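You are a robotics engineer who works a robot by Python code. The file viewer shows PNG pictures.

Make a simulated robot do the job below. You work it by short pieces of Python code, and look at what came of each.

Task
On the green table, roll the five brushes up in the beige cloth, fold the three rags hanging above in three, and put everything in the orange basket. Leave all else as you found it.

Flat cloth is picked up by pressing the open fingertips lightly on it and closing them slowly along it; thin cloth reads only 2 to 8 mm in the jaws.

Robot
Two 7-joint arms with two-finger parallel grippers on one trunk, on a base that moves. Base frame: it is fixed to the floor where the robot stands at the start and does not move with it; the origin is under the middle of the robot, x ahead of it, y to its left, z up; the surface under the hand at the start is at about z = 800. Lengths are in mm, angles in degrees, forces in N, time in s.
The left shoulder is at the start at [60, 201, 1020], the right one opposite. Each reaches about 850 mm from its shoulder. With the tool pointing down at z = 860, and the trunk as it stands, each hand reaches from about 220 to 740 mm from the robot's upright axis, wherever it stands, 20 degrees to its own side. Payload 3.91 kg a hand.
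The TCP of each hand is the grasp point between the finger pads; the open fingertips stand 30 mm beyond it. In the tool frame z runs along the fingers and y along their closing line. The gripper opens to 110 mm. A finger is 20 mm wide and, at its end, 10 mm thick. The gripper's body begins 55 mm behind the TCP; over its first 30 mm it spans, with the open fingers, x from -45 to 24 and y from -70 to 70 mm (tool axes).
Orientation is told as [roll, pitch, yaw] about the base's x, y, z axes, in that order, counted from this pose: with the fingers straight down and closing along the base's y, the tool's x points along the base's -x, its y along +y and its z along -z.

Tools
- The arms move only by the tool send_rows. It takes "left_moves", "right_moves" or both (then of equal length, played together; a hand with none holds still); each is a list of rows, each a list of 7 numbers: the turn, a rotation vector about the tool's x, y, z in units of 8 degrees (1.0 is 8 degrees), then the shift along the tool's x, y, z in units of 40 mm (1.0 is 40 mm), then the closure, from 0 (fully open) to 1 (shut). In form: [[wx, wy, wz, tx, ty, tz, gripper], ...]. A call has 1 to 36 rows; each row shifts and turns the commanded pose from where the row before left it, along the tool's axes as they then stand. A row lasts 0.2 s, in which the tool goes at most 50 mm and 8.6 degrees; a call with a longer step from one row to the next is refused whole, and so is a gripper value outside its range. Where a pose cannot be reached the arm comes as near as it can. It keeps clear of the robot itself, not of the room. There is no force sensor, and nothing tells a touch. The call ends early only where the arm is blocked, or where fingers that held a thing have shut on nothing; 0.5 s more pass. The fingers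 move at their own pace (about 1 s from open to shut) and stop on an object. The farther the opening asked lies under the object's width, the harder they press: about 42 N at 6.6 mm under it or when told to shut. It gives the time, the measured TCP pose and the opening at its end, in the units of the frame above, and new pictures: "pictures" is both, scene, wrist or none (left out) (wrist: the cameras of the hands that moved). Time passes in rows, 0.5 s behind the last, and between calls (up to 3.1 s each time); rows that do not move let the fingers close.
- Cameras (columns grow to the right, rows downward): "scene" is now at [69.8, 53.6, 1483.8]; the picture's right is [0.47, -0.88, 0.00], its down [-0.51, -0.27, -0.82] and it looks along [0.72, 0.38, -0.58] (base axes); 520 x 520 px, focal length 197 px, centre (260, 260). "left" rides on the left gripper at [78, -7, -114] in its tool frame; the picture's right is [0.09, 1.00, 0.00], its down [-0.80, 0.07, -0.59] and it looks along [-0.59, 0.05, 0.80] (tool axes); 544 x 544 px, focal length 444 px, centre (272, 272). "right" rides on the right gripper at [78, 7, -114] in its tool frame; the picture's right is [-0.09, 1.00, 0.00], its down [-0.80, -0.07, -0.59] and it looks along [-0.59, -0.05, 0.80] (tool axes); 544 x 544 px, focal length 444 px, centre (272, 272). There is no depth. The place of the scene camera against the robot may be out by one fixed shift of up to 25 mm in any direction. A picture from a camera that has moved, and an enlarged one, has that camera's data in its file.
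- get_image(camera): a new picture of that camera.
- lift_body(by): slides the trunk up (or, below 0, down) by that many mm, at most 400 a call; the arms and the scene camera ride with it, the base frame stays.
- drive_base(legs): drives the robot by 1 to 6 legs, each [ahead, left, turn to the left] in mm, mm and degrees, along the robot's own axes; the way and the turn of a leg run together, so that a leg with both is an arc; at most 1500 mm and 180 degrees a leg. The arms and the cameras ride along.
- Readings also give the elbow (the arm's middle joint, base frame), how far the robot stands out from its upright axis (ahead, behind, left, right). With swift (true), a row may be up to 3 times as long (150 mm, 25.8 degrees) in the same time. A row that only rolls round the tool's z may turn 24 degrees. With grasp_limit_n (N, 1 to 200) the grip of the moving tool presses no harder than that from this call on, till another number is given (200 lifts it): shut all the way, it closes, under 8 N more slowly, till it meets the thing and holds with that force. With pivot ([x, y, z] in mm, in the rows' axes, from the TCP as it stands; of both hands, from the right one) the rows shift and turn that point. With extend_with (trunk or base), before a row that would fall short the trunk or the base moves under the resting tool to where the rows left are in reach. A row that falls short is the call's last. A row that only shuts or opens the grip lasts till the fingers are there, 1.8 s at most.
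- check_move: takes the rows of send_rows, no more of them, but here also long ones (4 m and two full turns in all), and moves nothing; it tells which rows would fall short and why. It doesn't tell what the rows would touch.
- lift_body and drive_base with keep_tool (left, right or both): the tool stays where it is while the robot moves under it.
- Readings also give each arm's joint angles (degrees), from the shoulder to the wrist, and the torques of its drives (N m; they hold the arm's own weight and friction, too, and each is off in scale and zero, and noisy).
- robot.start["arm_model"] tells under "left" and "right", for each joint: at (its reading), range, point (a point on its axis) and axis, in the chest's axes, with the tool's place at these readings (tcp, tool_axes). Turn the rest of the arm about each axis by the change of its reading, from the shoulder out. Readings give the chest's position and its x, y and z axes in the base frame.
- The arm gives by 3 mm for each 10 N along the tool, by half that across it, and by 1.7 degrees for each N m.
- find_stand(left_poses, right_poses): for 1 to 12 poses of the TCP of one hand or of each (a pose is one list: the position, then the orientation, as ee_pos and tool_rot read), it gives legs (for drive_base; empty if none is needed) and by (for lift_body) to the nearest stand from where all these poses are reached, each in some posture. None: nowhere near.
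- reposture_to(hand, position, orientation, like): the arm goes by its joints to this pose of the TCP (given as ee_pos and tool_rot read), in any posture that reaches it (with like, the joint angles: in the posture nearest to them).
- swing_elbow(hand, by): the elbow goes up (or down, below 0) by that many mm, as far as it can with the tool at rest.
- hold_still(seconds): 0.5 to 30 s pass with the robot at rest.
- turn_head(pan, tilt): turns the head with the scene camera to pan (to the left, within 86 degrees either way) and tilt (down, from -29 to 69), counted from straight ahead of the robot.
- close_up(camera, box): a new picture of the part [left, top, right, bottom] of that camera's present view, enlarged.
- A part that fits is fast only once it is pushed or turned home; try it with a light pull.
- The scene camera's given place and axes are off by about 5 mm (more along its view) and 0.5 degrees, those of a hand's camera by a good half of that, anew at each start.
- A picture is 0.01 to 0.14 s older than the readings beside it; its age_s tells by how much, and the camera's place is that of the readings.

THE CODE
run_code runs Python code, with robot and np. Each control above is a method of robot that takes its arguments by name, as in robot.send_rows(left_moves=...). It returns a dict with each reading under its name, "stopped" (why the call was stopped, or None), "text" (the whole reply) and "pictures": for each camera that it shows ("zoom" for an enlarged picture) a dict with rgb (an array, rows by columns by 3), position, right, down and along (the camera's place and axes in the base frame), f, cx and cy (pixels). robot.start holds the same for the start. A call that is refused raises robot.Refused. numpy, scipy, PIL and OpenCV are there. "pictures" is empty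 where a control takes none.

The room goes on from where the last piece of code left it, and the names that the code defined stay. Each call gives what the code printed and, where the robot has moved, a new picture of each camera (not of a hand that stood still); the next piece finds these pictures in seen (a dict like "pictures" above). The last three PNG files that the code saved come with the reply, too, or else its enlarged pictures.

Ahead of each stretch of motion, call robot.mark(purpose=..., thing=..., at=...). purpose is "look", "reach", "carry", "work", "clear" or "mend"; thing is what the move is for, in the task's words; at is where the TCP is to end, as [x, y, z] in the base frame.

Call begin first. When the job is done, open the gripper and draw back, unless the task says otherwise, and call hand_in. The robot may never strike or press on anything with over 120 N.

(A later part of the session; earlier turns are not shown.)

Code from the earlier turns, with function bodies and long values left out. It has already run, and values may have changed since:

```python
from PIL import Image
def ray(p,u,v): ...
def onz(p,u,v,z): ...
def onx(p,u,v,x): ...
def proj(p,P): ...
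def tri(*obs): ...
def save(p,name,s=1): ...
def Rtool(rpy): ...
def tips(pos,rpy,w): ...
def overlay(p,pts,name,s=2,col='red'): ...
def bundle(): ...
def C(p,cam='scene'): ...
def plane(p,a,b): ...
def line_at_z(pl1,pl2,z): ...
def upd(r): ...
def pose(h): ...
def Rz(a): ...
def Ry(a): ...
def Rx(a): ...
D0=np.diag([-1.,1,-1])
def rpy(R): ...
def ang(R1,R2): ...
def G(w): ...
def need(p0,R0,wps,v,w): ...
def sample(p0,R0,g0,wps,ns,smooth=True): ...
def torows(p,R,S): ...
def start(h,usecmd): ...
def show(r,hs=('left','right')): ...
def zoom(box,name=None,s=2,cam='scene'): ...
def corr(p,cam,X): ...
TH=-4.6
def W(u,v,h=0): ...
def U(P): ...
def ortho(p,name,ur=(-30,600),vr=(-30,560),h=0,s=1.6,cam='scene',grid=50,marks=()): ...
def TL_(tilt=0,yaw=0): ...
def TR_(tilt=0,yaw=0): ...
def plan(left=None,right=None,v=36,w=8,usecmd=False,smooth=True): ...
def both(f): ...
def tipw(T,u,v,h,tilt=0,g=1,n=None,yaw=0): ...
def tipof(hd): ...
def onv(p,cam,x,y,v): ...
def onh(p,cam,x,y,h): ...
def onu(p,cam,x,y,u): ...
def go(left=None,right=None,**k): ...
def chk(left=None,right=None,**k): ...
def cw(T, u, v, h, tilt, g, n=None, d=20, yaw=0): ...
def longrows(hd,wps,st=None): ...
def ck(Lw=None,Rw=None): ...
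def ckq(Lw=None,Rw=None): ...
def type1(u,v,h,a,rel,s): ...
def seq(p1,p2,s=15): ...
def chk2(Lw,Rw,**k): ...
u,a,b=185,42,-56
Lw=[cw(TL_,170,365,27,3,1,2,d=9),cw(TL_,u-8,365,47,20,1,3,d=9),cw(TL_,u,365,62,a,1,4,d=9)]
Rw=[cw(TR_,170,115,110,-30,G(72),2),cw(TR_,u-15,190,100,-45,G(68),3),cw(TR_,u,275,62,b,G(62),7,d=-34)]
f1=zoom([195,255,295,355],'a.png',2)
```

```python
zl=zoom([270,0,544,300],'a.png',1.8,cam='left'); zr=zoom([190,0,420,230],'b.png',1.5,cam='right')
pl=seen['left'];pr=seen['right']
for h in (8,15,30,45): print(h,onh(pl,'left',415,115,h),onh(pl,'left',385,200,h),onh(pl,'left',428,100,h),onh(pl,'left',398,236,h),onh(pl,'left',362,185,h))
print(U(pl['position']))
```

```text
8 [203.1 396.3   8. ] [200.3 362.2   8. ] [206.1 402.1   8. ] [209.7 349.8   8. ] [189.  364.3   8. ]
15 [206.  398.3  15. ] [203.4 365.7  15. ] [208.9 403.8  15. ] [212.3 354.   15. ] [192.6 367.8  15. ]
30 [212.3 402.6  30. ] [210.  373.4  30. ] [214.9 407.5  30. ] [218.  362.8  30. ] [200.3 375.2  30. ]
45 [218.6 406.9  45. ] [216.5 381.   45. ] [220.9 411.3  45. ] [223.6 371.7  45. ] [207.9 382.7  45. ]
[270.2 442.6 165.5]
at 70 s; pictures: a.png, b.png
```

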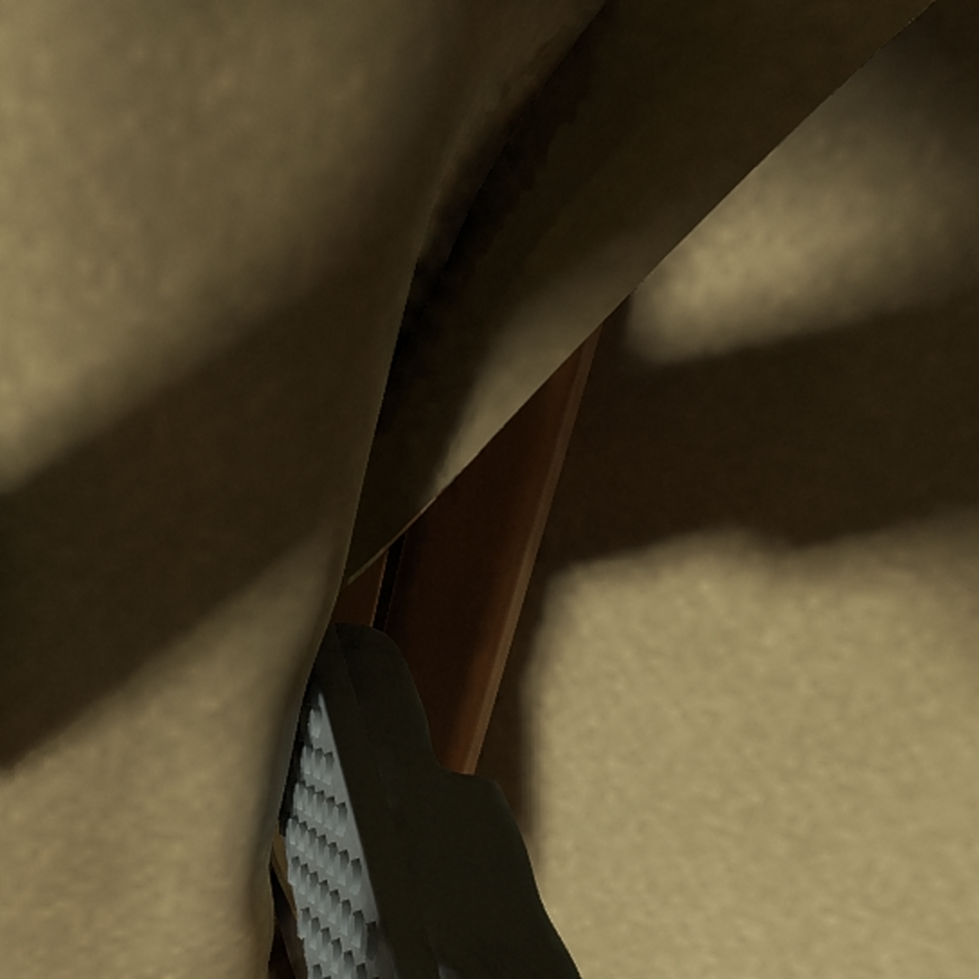

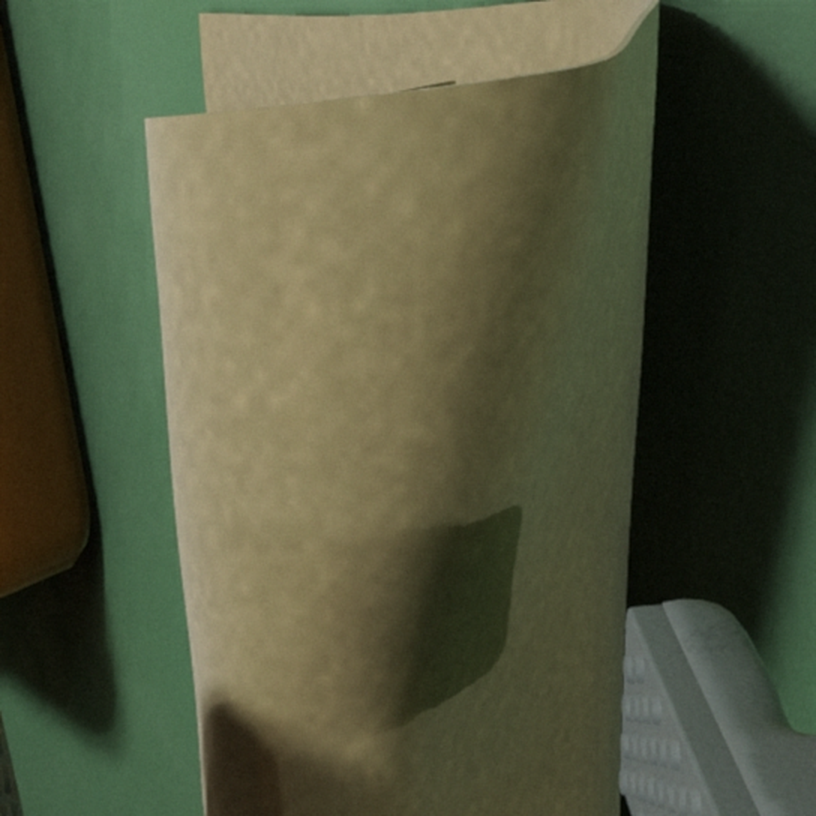

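```python
pL,RLc=pose('left'); tipL=pL+30*RLc[:,2]
def inL(Pw): return RLc.T@(Pw-tipL)
o,_=ray(C(pr,'right'),0,0); print('cam in L tip frame',inL(o))
for x,y in ((256,305),(250,230),(245,180),(238,100),(363,305),(366,180),(372,80)):
    o,d=ray(C(pr,'right'),x,y); a_=inL(o); dd=RLc.T@d
    print((x,y),[ (a_+dd*(yy-a_[1])/dd[1]).round(1).tolist() for yy in (-22,0,22)])
print('far-left corner',onh(f1,'scene',305/2,178/2,2),'far edge',onh(f1,'scene',540/2,258/2,2),onh(f1,'scene',620/2,305/2,2))
print('right cam corners',onh(pr,'right',246,4,2),onh(pr,'right',231,33,2),onh(pr,'right',375,2,2),onh(pr,'right',372,100,2))
print(tipof('left'),tipof('right'))
```

```text
cam in L tip frame [-165.7 -173.    20.3]
(256, 305) [[-32.4, -22.0, -20.7], [-12.9, 0.0, -26.7], [6.5, 22.0, -32.7]]
(250, 230) [[-72.9, -22.0, -18.2], [-59.4, -0.0, -23.8], [-45.9, 22.0, -29.4]]
(245, 180) [[-94.9, -22.0, -17.2], [-84.6, 0.0, -22.6], [-74.3, 22.0, -28.1]]
(238, 100) [[-124.1, -22.0, -15.5], [-118.1, -0.0, -20.7], [-112.0, 22.0, -25.9]]
(363, 305) [[-33.1, -22.0, 27.7], [-13.7, -0.0, 28.8], [5.6, 22.0, 29.9]]
(366, 180) [[-93.2, -22.0, 27.5], [-82.6, 0.0, 28.5], [-72.1, 22.0, 29.6]]
(372, 80) [[-127.5, -22.0, 28.5], [-121.9, 0.0, 29.7], [-116.4, 22.0, 30.9]]
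far-left corner [285.8 481.6   2. ] far edge [300.1 363.3   2. ] [295.4 319.2   2. ]
right cam corners [293.8 225.6   2. ] [316.7 242.1   2. ] [189.8 222.4   2. ] [189.6 261.7   2. ]
[178.5 363.9  54.9] [156.  274.2  80.5]
at 70 s; pictures: none, as the robot has not moved
```

```python
Lw=[cw(TL_,188,365,60,35,1,2,d=9),cw(TL_,196,365,48,12,1,4,d=9),cw(TL_,198,365,34,2,1,3,d=9),cw(TL_,198,365,19,0,1,5,d=9)]
Rw=[tipw(TR_,150,235,105,-50,G(55),2),tipw(TR_,195,215,110,-25,G(45),4),tipw(TR_,255,235,80,-5,G(32),3),tipw(TR_,276,262,28,0,G(28),5)]
if chk2(Lw,Rw):
    robot.mark(purpose="mend",thing="two brushes left on the beige cloth",at=Lw[-1][0].tolist())
    r=go(Lw,Rw)
    f1=zoom([195,255,295,355],'a.png',2)
    ortho(seen['right'],'b.png',ur=(160,330),vr=(200,340),h=3,s=4,cam='right',grid=10)
```

```text
14 every row is in reach
left err [-0.9 -1.4  8. ] ang 0.6
right err [-0.6 -0.8  0.2] ang 0.2
t 73.3 stopped None
left [606.7, 619.0, 905.5] [-0.5, -0.1, -94.9] w 43.2 q [39.4, 56.2, 47.8, 94.4, -69.6, 64.6, -67.2] tq [-2.78, -8.86, 1.39, -2.67, -0.79, -1.35, -0.09] elb [359.0, 749.0, 1247.0]
right [676.5, 510.7, 915.7] [-0.1, -0.2, 85.4] w 28.8 q [-26.2, 80.0, 17.5, 48.7, -37.4, 68.1, -24.6] tq [-6.02, -20.78, 2.6, -5.26, -0.05, -0.07, 0.01] elb [534.0, 256.0, 1236.0]
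at 73 s; pictures: scene, right, left, a.png, b.png
```

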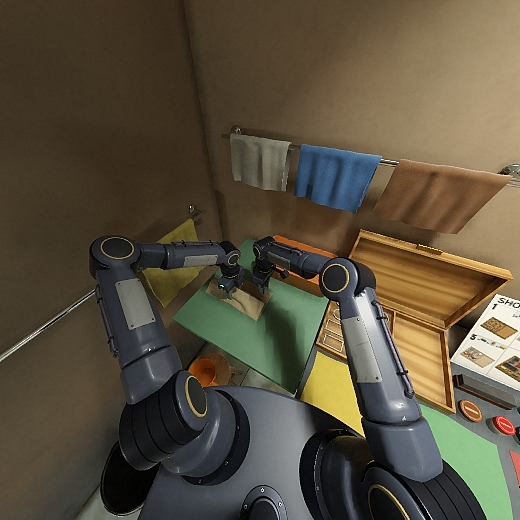

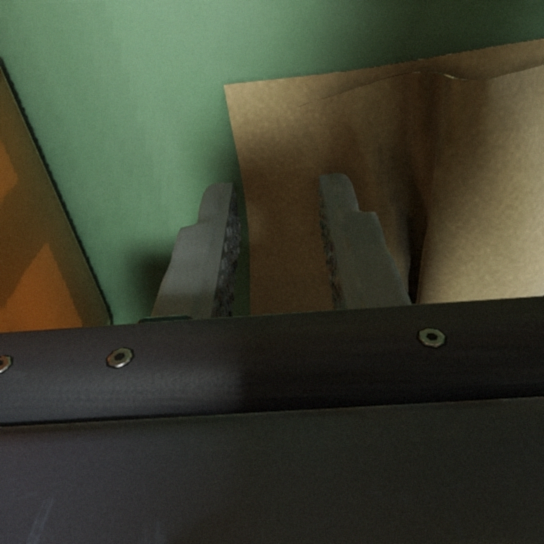

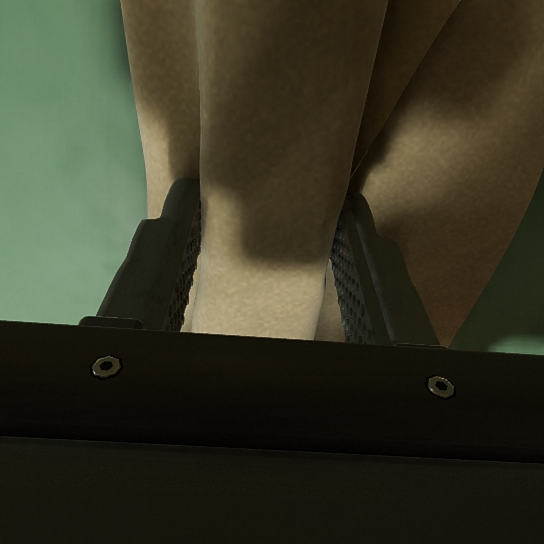

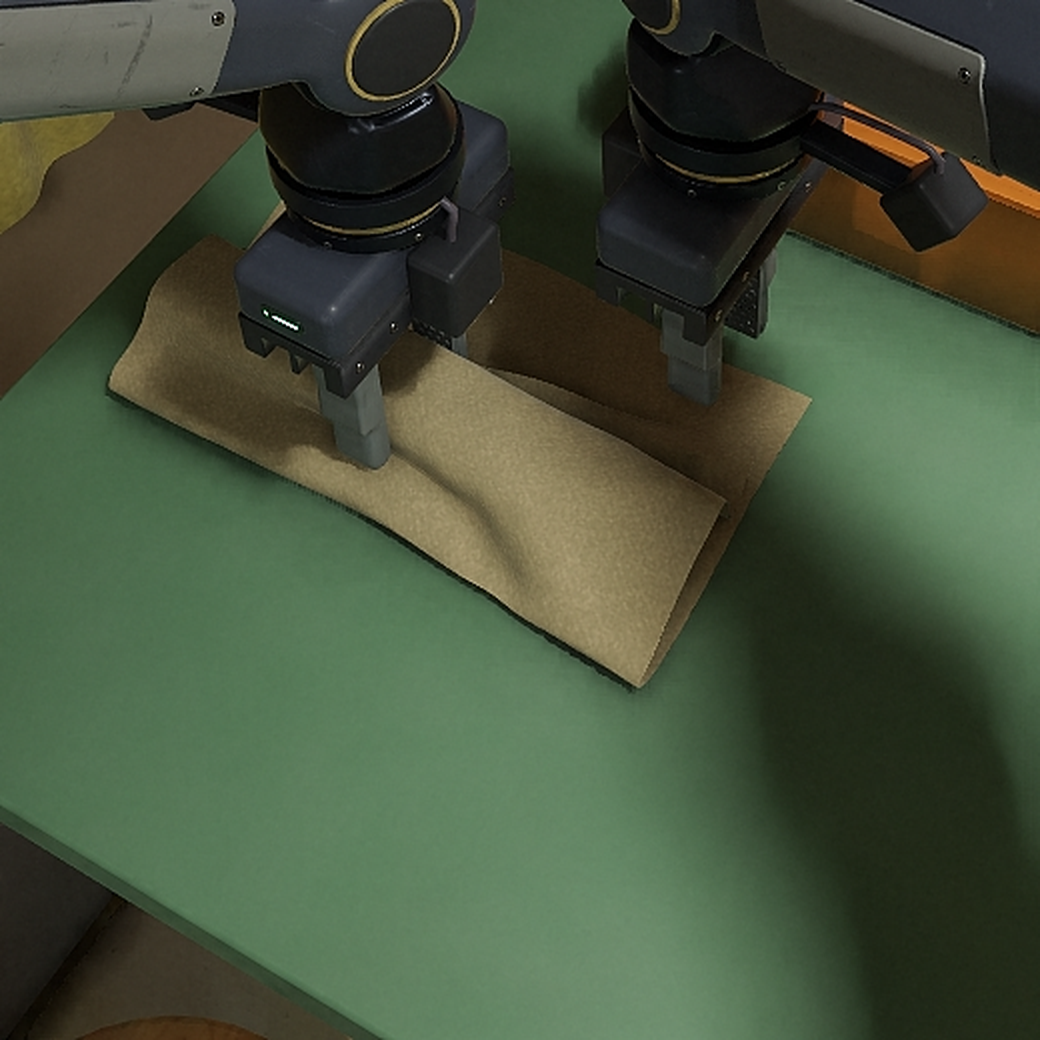

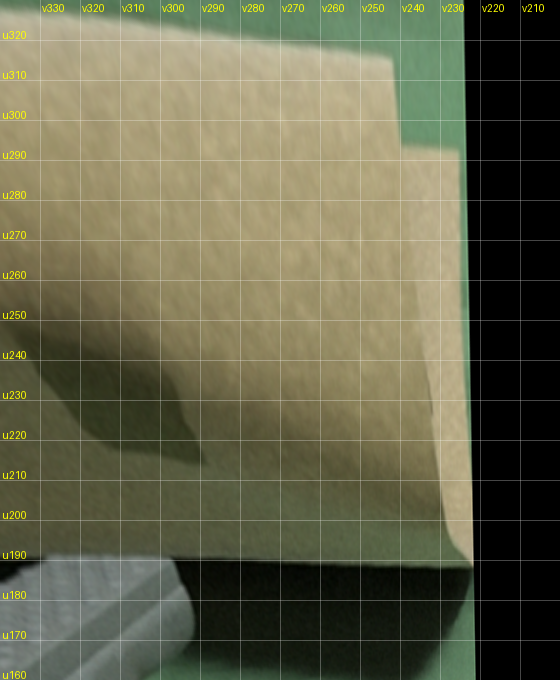

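```python
pl=r['pictures'].get('left') or seen['left']; pr=seen['right']; pl=seen['left']
for x,y in ((470,365),(560,410),(640,450),(722,497)):
    print([onu(f1,'scene',x/2,y/2,uu)[1:] for uu in (205,212,219)])
print('crease',[onu(f1,'scene',x/2,y/2,176)[1:] for x,y in ((400,458),(460,492),(510,560))])
print('rear fold',[onh(f1,'scene',x/2,y/2,2) for x,y in ((108,392),(360,517),(490,595),(640,688))])
print('right cam sil',[[onu(pr,'right',x,y,uu)[1:] for uu in (212,219)] for x,y in ((422,290),(428,220),(425,150))])
print('far corner',onh(pr,'right',224,85,2),onh(pr,'right',248,220,2),onh(pr,'right',251,310,2))
zr=zoom([290,30,544,320],'a.png',1.8,cam='right'); zl=zoom([290,0,544,350],'b.png',1.8,cam='left'); f2=zoom([222,270,262,310],'c.png',1.5)
```

```text
[array([331.9,  55.5]), array([337.6,  43.4]), array([343.3,  31.4])]
[array([290.5,  55. ]), array([295.4,  42.9]), array([300.3,  30.8])]
[array([254.8,  54.5]), array([259.1,  42.4]), array([263.3,  30.3])]
[array([219.3,  50.1]), array([222.9,  37.9]), array([226.5,  25.7])]
crease [array([349. ,  16.2]), array([320.4,  14. ]), array([299. , -18.6])]
rear fold [array([148.8, 479.9,   2. ]), array([152.5, 353.3,   2. ]), array([149.5, 289.5,   2. ]), array([145.1, 219.8,   2. ])]
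right cam sil [[array([324.4,   6.5]), array([307.9,  25.9])], [array([288.8,   1.8]), array([276.6,  21.9])], [array([263.1, -13.3]), array([253.9,   8.5])]]
far corner [291.7 225.4   2. ] [290.  281.5   2. ] [295.  333.3   2. ]
at 73 s; pictures: a.png, b.png, c.png
```

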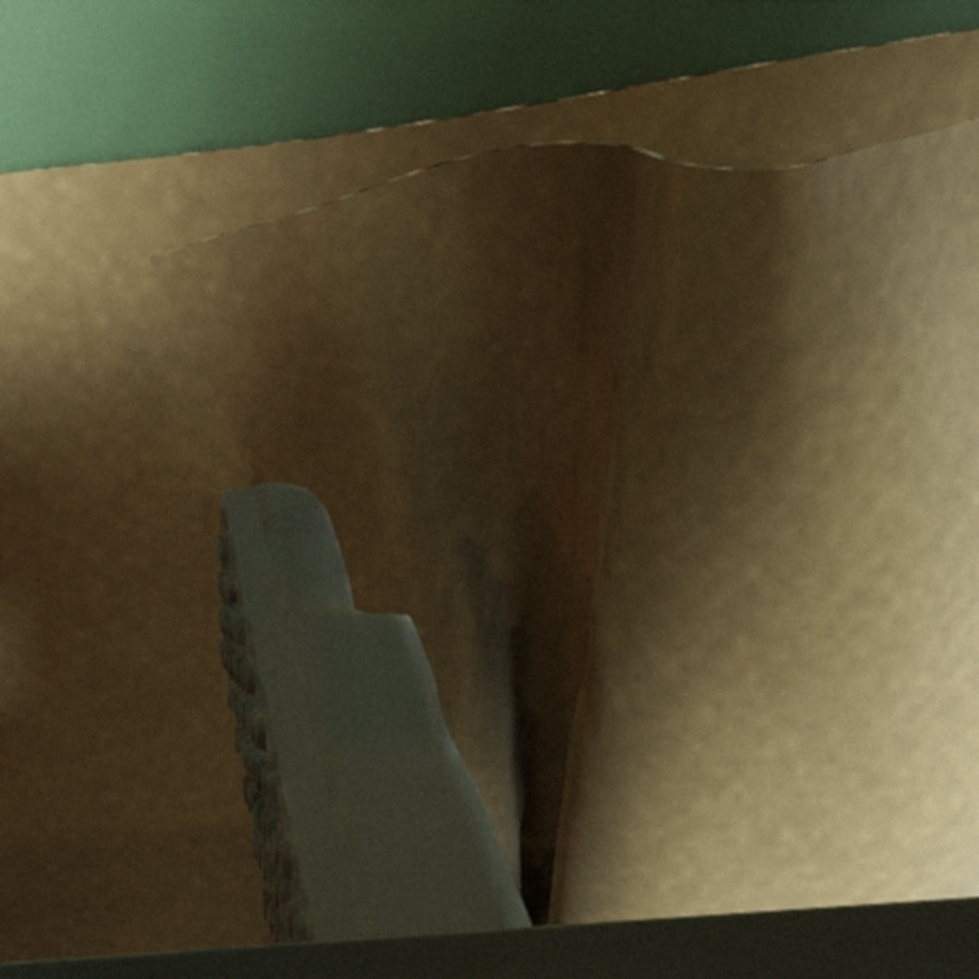

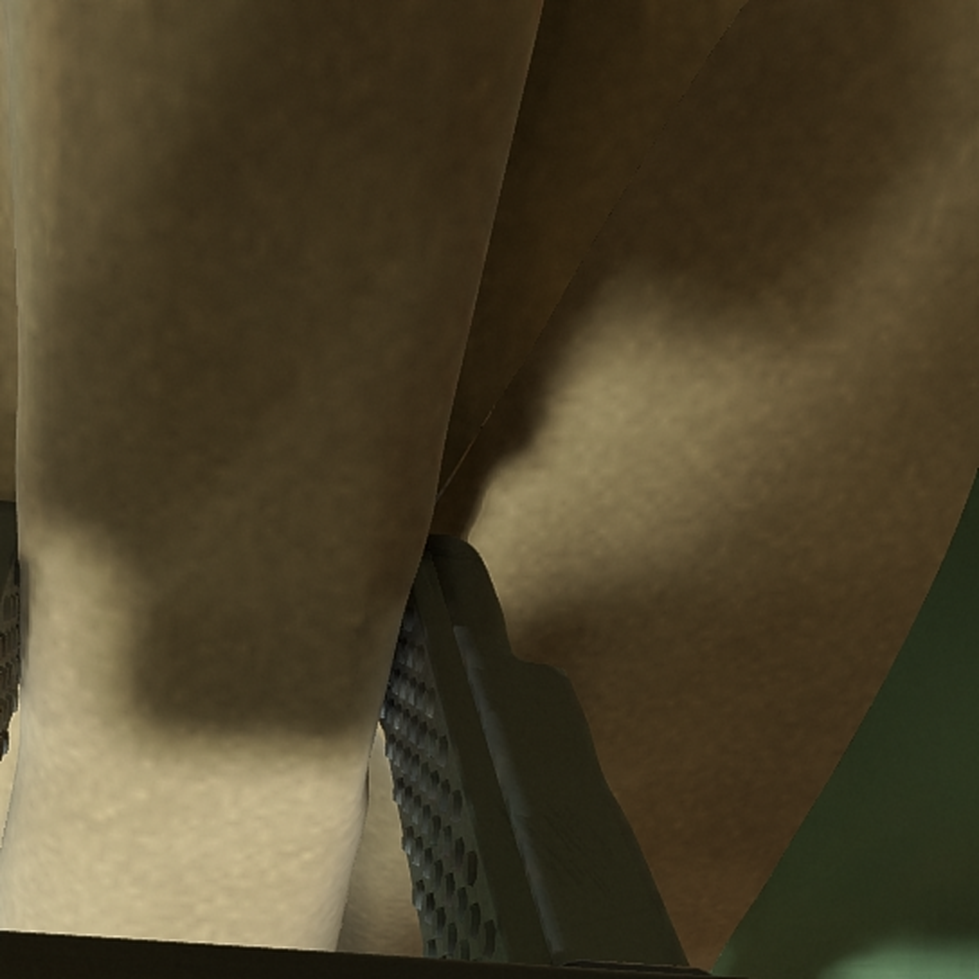

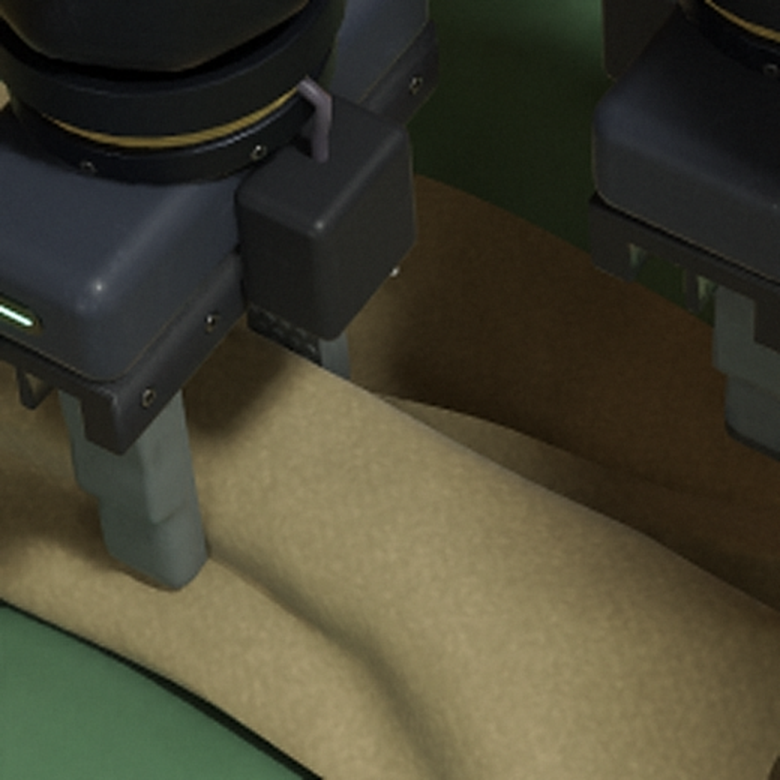

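```python
def TRr(roll,tilt=0,yaw=0): return Rz(TH+yaw)@Rx(roll)@Ry(tilt)@Rz(90)@D0
def tp(R,u,v,h,g,n=None): return (W(u,v,h)-30*R[:,2],R,g,n)
Lw=[tipw(TL_,198,365,17,0,1,2)]
Rw=[tp(TRr(8),268,235,55,G(40),2),tp(TRr(30),225,190,45,G(70),3),tp(TRr(50),192,185,22,G(80),3)]
if chk2(Lw,Rw):
    robot.mark(purpose="look",thing="brushes inside the beige cloth",at=Rw[-1][0].tolist())
    r=go(Lw,Rw,pictures='wrist')
    pr=r['pictures']['right']; print(U(pr['position']),proj(C(pr,'right'),W(192,260,20)))
    c=proj(C(pr,'right'),W(192,250,22)); zr=zoom([c[0]-130,c[1]-90,c[0]+130,c[1]+90],cam='right')
    im=np.asarray(zr['rgb']).astype(float)/255; Image.fromarray((255*im**0.5).astype(np.uint8)).resize((zr['rgb'].shape[1]*2,zr['rgb'].shape[0]*2),Image.LANCZOS).save('a.png')
```

```text
8 every row is in reach
left err [ 0.2 -0.9  1.6] ang 0.4
right err [-0.5 -1.2 -1. ] ang 0.6
t 75.4 stopped None
left [607.8, 619.5, 906.1] [0.3, 0.0, -94.9] w 43.0 q [39.7, 55.6, 47.8, 95.2, -70.0, 63.7, -66.9] tq [-4.46, -14.07, 4.25, -1.7, 0.02, 0.17, -0.02] elb [356.0, 749.0, 1249.0]
right [584.9, 417.4, 897.8] [-0.4, -50.5, 85.6] w 80.5 q [9.5, 63.6, 25.8, 111.2, -45.9, -8.1, -31.1] tq [-5.1, -14.31, 5.22, -1.41, -0.11, -0.72, -0.08] elb [573.0, 43.0, 1255.0]
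[184.8  23.1  52. ] [284.7 231.2]
at 76 s; pictures: scene, right, a.png
```

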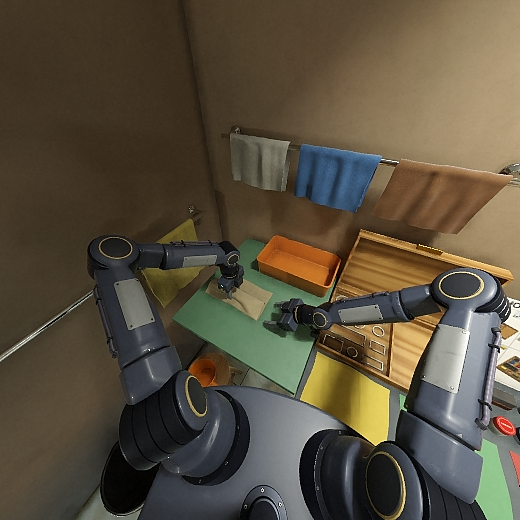

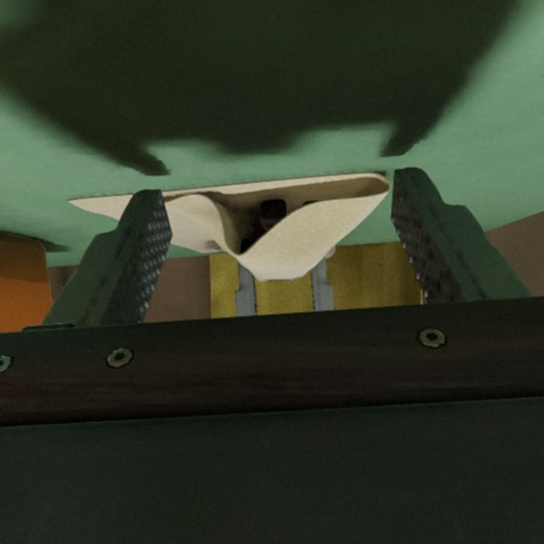

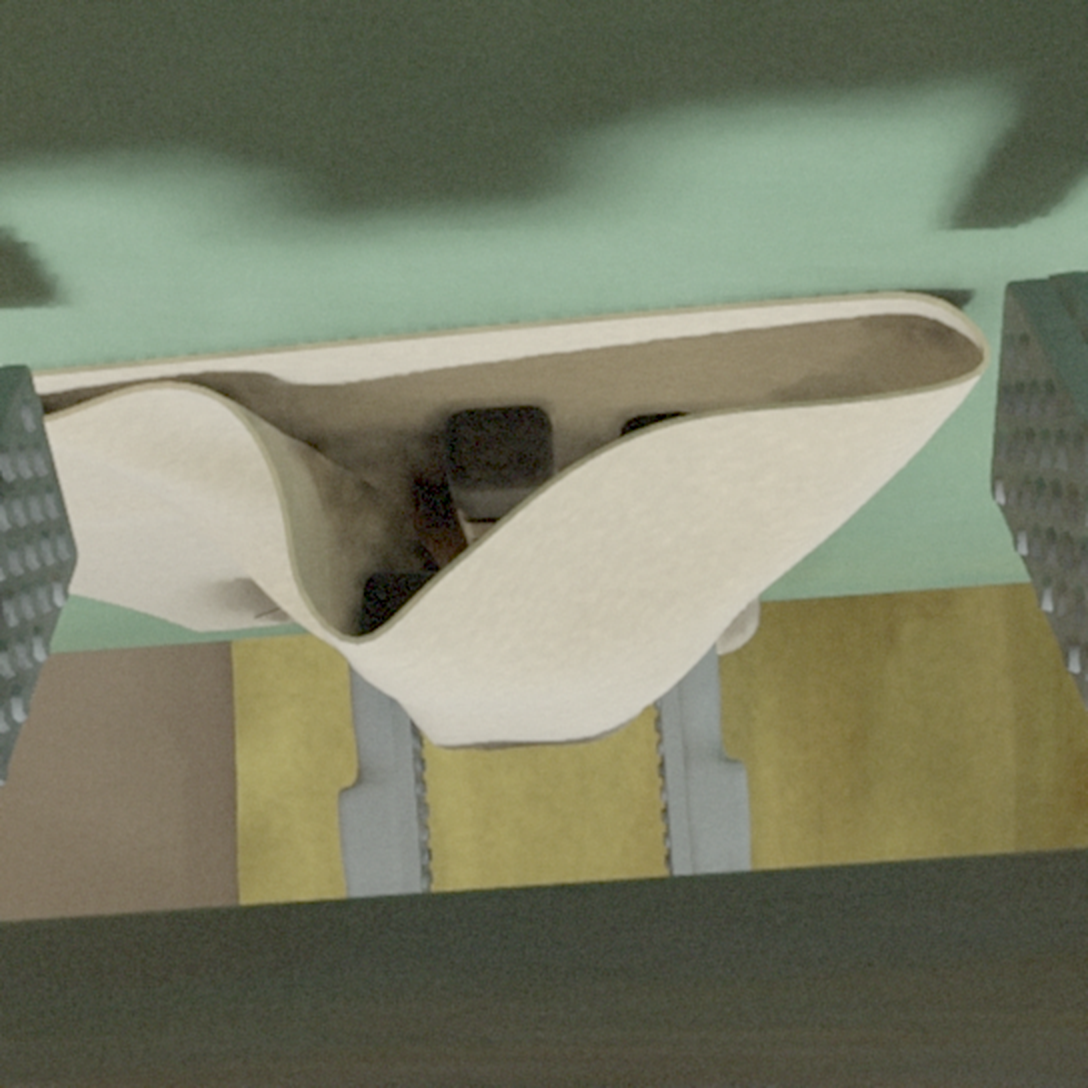

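```python
print(zr['rgb'].shape)
for hh in (1,2,3):
    print(hh,'rod a',onh(zr,'right',448/2,410/2,hh),onh(zr,'right',551/2,406/2,hh),'rod b',onh(zr,'right',624/2,417/2,hh),onh(zr,'right',690/2,413/2,hh))
for vv in (250,263,270,287):
    print(vv,'a',[onv(zr,'right',x/2,y/2,vv)[[0,2]] for x,y in ((448,410),(551,406),(551,487))],'b',onv(zr,'right',624/2,417/2,vv)[[0,2]],'held',onv(zr,'right',363/2,574/2,vv)[[0,2]])
print('cloth edge',onv(zr,'right',550/2,330/2,222),onv(zr,'right',985/2,350/2,222),onv(zr,'right',360/2,640/2,225),'top',onv(zr,'right',520/2,745/2,340),onv(zr,'right',520/2,745/2,365))
z2_=zoom([240,190,330,260],cam='right'); im=np.asarray(z2_['rgb']).astype(float)/255; Image.fromarray((255*np.clip(im*2,0,1)**0.5).astype(np.uint8)[::-1,::-1]).resize((1088,1088),Image.LANCZOS).save('a.png')
```

```text
(544, 544, 3)
1 rod a [203.8 266.    1. ] [190.4 268.6   1. ] rod b [180.6 279.3   1. ] [171.5 280.2   1. ]
2 rod a [203.5 261.4   2. ] [190.3 264.    2. ] rod b [180.8 274.5   2. ] [171.8 275.4   2. ]
3 rod a [203.2 256.9   3. ] [190.2 259.4   3. ] rod b [180.9 269.8   3. ] [172.1 270.6   3. ]
250 a [array([202.7,   4.5]), array([190.1,   5.1]), array([190.8,  15. ])] b [181.4   7.1] held [214.4  23.8]
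263 a [array([203.6,   1.7]), array([190.3,   2.2]), array([191. ,  12.7])] b [181.    4.4] held [216.   22.1]
270 a [array([204.1,   0.1]), array([190.4,   0.7]), array([191.1,  11.5])] b [180.9   2.9] held [216.8  21.1]
287 a [array([205.3,  -3.6]), array([190.6,  -3. ]), array([191.4,   8.5])] b [180.4  -0.6] held [218.9  18.8]
cloth edge [189.2 222.    3. ] [143.8 222.    9. ] [212.1 225.   34.3] top [200.7 340.   42.8] [201.8 365.   41.9]
at 79 s; pictures: a.png
```

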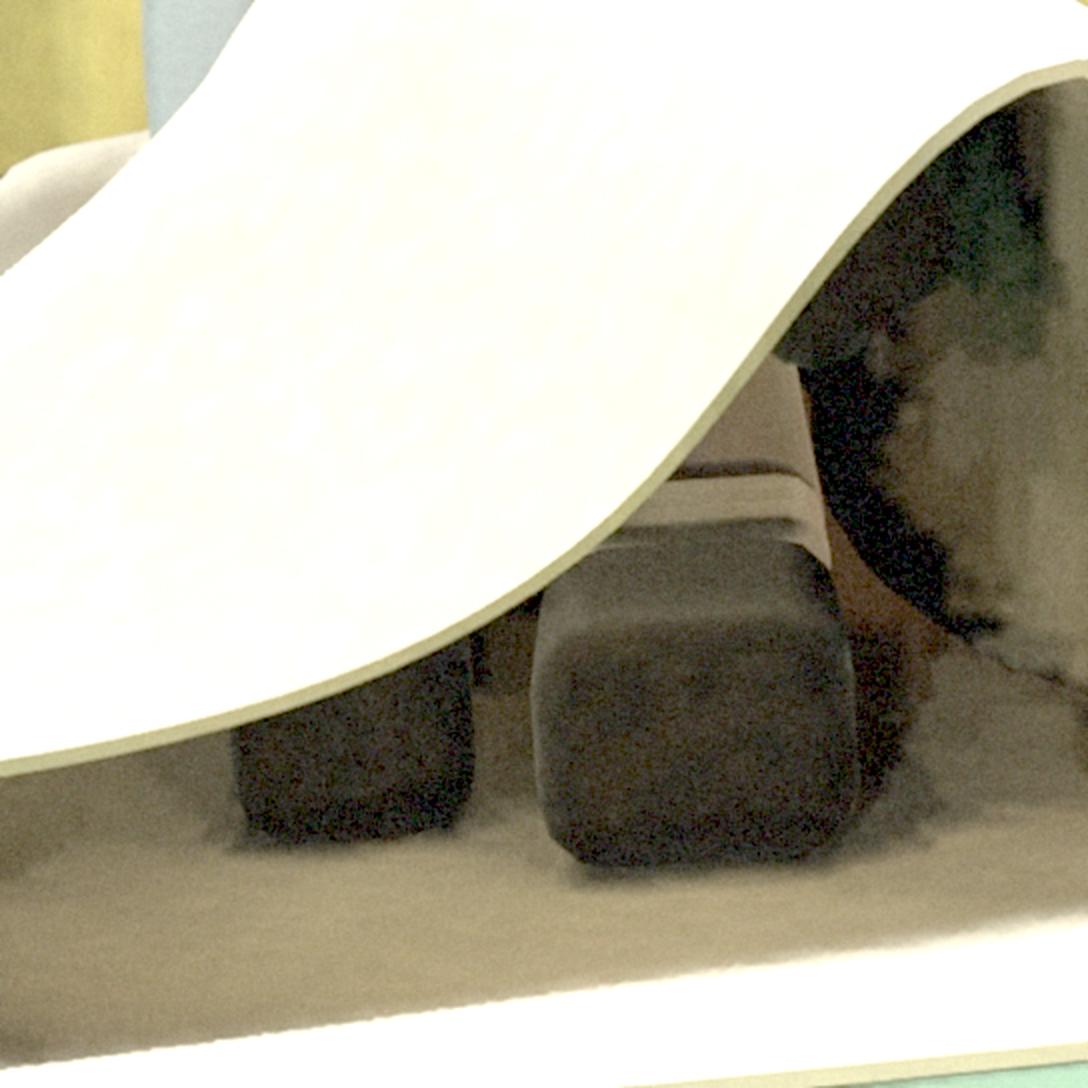

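```python
def inside(name,box=(215,175,375,295),gain=1.6):
    z=zoom(list(box),cam='right'); im=np.asarray(z['rgb']).astype(float)/255
    Image.fromarray((255*np.clip(im*gain,0,1)**0.55).astype(np.uint8)[::-1,::-1]).resize((1088,1088),Image.LANCZOS).save(name); return z
robot.mark(purpose="mend",thing="brushes in the beige cloth",at=W(193,365,37).tolist())
r=go([tipw(TL_,198,365,19,0,G(54),1),tipw(TL_,193,365,19,0,G(72),2)],pictures='wrist')
z=inside('a.png'); f1=zoom([195,255,295,355],'b.png',1.6)
```

```text
left err [-0.3 -0.7  0. ] ang 0.7
t 80.0 stopped None
left [602.4, 620.1, 906.5] [0.6, 0.3, -94.8] w 72.2 q [40.2, 54.8, 47.7, 96.7, -70.3, 62.9, -66.2] tq [-5.25, -14.68, 5.23, -2.49, 0.01, 0.05, -0.04] elb [352.0, 750.0, 1253.0]
at 80 s; pictures: scene, left, a.png, b.png
```

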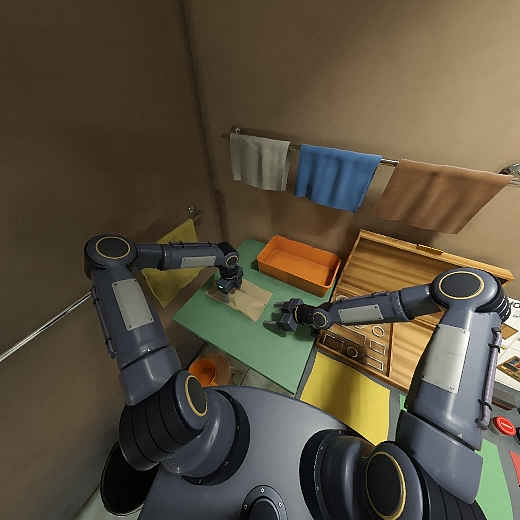

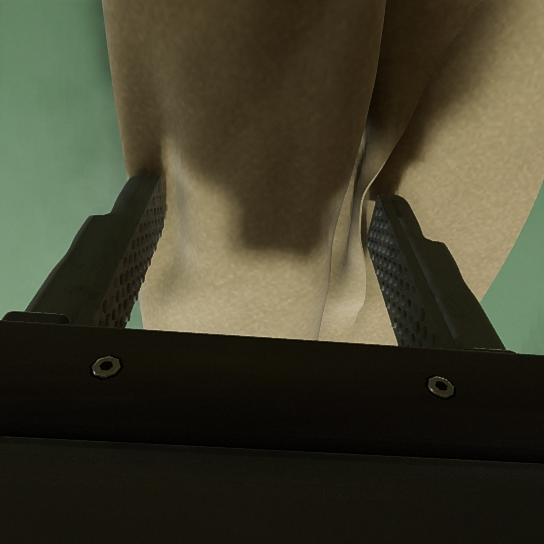

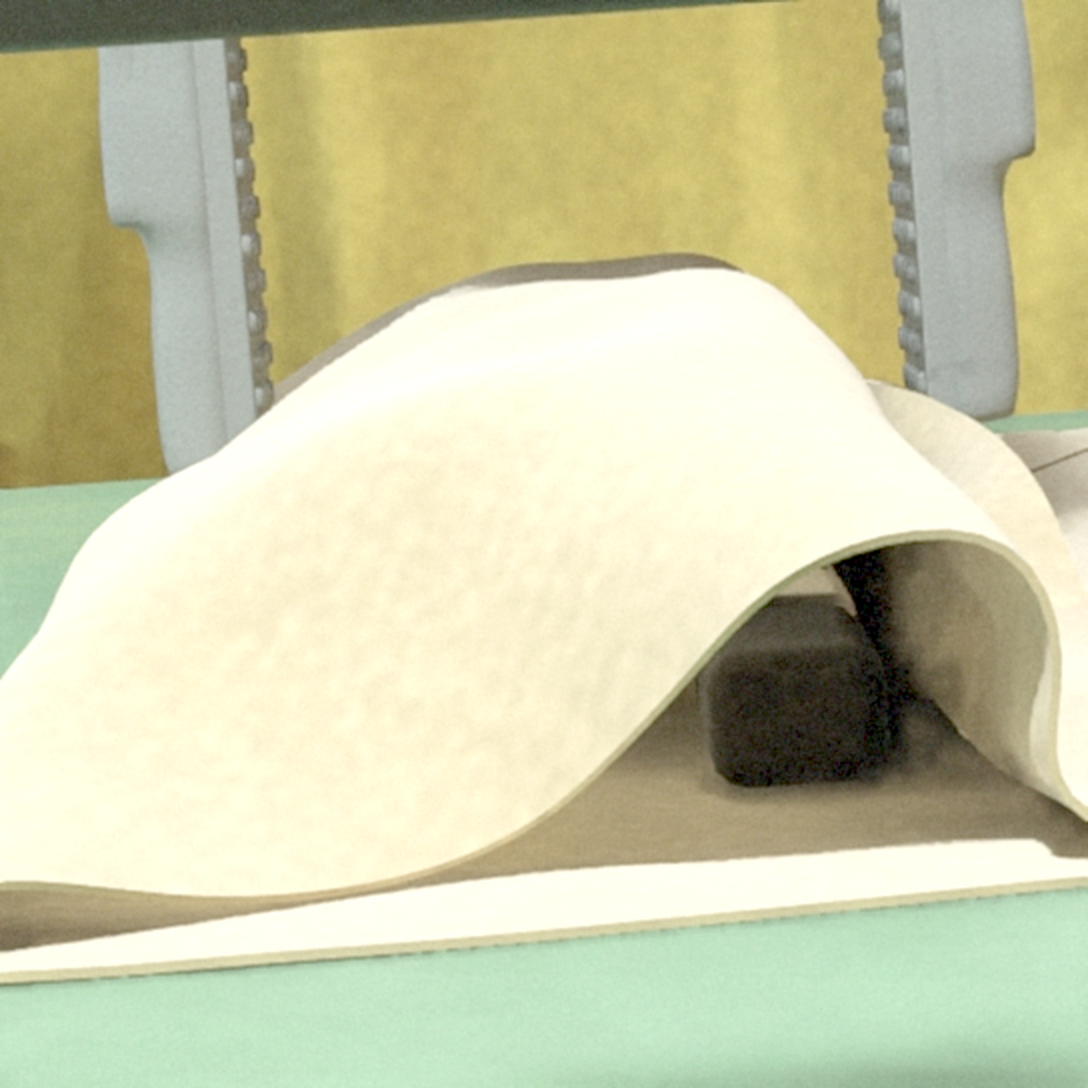

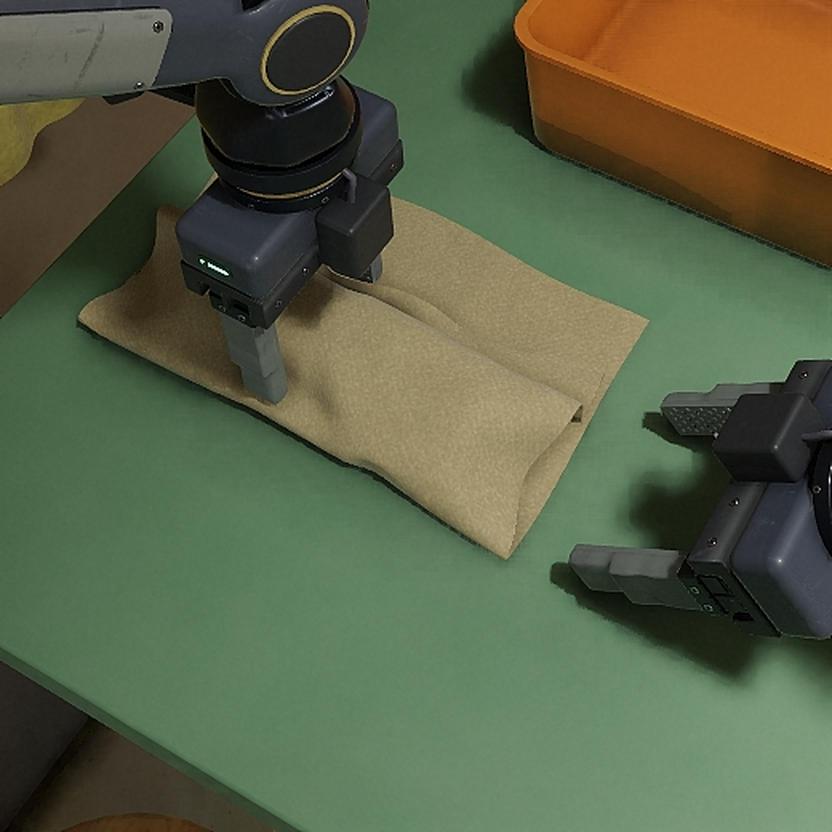

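```python
pl=seen['left']; print([onh(pl,'left',x,y,8)[:2] for x,y in ((104,20),(115,100),(126,170),(141,315))])
Lw=[tipw(TL_,193,365,24,0,G(76),1),tipw(TL_,186,365,22,0,G(100),3),tipw(TL_,186,365,7,0,G(100),3),tipw(TL_,168,365,7,0,G(46),8),tipw(TL_,168,365,7,0,1,1)]
robot.mark(purpose="mend",thing="brushes in the beige cloth",at=Lw[-1][0].tolist())
r=go(Lw,grasp_limit_n=12,smooth=False,pictures='wrist')
z=inside('a.png',(235,165,395,300)); f1=zoom([195,255,295,355],'b.png',1.6)
```

```text
[array([141.2, 418.1]), array([141.6, 395.5]), array([142.5, 371.6]), array([141.6, 302.8])]
left err [ 0.2 -0.8  1.1] ang 0.6
t 86.1 stopped None
left [577.9, 622.1, 895.6] [0.5, -0.2, -94.8] w 40.7 q [43.4, 53.7, 47.5, 101.5, -71.9, 60.3, -64.8] tq [-3.75, -13.28, 4.17, -1.59, 0.11, 0.19, 0.02] elb [338.0, 758.0, 1254.0]
at 87 s; pictures: scene, left, a.png, b.png
```

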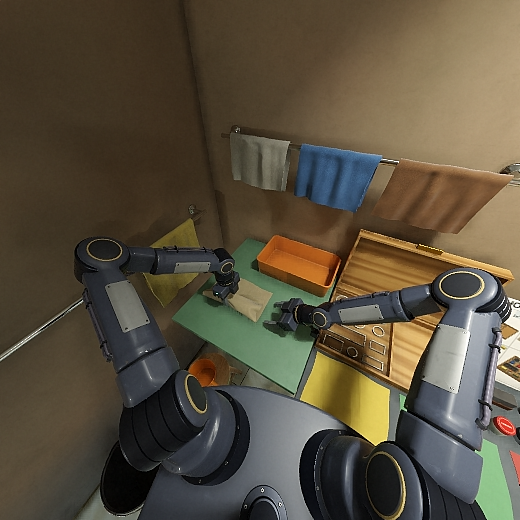

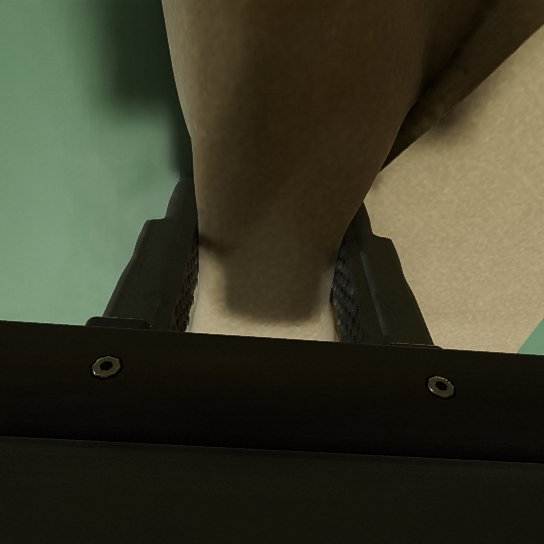

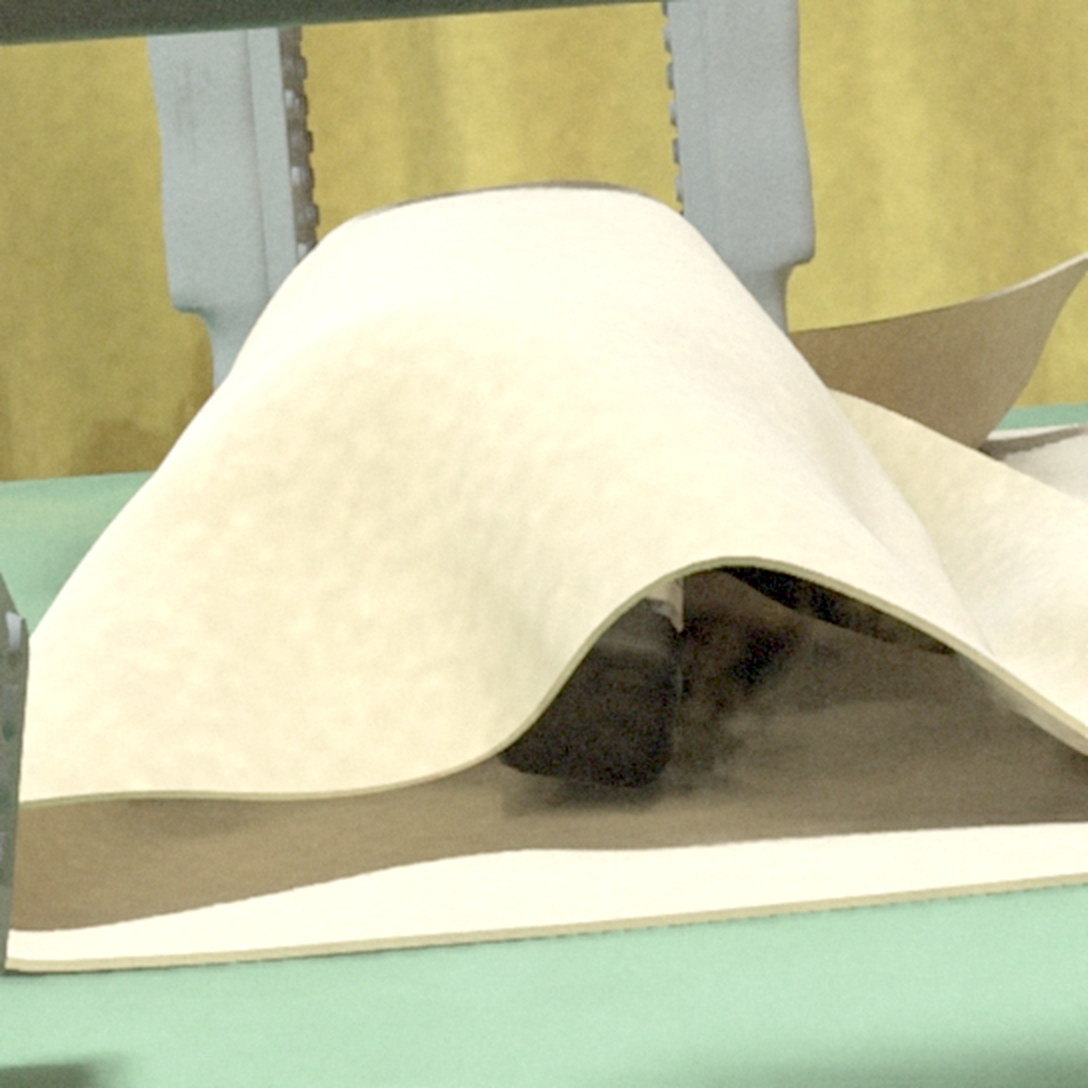

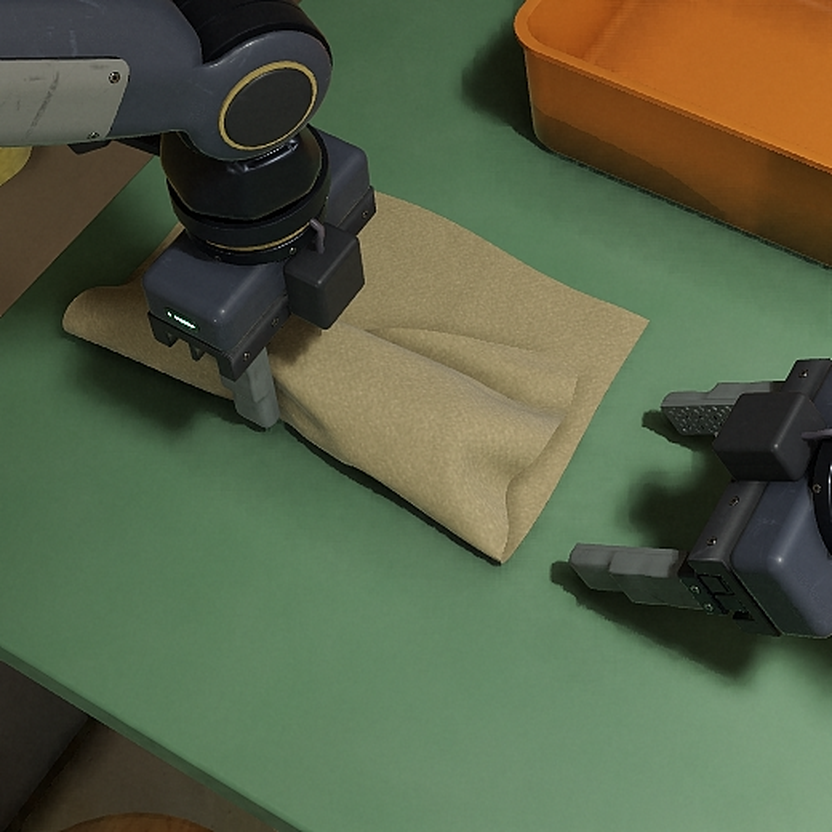

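```python
Lw=[tipw(TL_,168,365,7,0,G(58),1),tipw(TL_,170,368,62,0,G(58),3),tipw(TL_,235,410,70,0,G(40),4),tipw(TL_,274,426,32,0,G(28),4)]
Rw=[tp(TRr(50),192,185,22,G(80),1),tp(TRr(35),215,185,50,G(60),3),tp(TRr(12),255,235,62,G(40),4),tp(TRr(0),274,276,32,G(28),4)]
if chk2(Lw,Rw):
    robot.mark(purpose="reach",thing="beige cloth, far edge",at=W(274,426,32).tolist())
    r=go(Lw,Rw,pictures='wrist')
    ortho(r['pictures']['right'],'a.png',ur=(170,320),vr=(210,340),h=3,s=4,cam='right',grid=10)
    ortho(r['pictures']['left'],'b.png',ur=(170,320),vr=(360,500),h=3,s=4,cam='left',grid=10)
    f1=zoom([195,255,295,355],'c.png',1.6)
```

```text
12 every row is in reach
left err [-0.7 -0.8  0.6] ang 0.7
right err [-1. -1.  0.] ang 0.4
t 93.6 stopped None
left [687.6, 674.4, 920.1] [0.7, -0.1, -94.7] w 27.6 q [34.5, 62.2, 47.9, 70.6, -66.2, 71.9, -82.5] tq [-6.34, -16.9, 5.07, -2.73, 0.05, 0.02, -0.05] elb [391.0, 736.0, 1220.0]
right [675.3, 524.6, 919.5] [-0.2, -0.3, 85.4] w 40.5 q [-28.0, 81.1, 17.0, 45.7, -36.2, 69.6, -24.9] tq [-6.66, -20.8, 2.37, -5.41, -0.04, -0.04, 0.0] elb [528.0, 267.0, 1233.0]
at 94 s; pictures: scene, right, left, a.png, b.png, c.png
```

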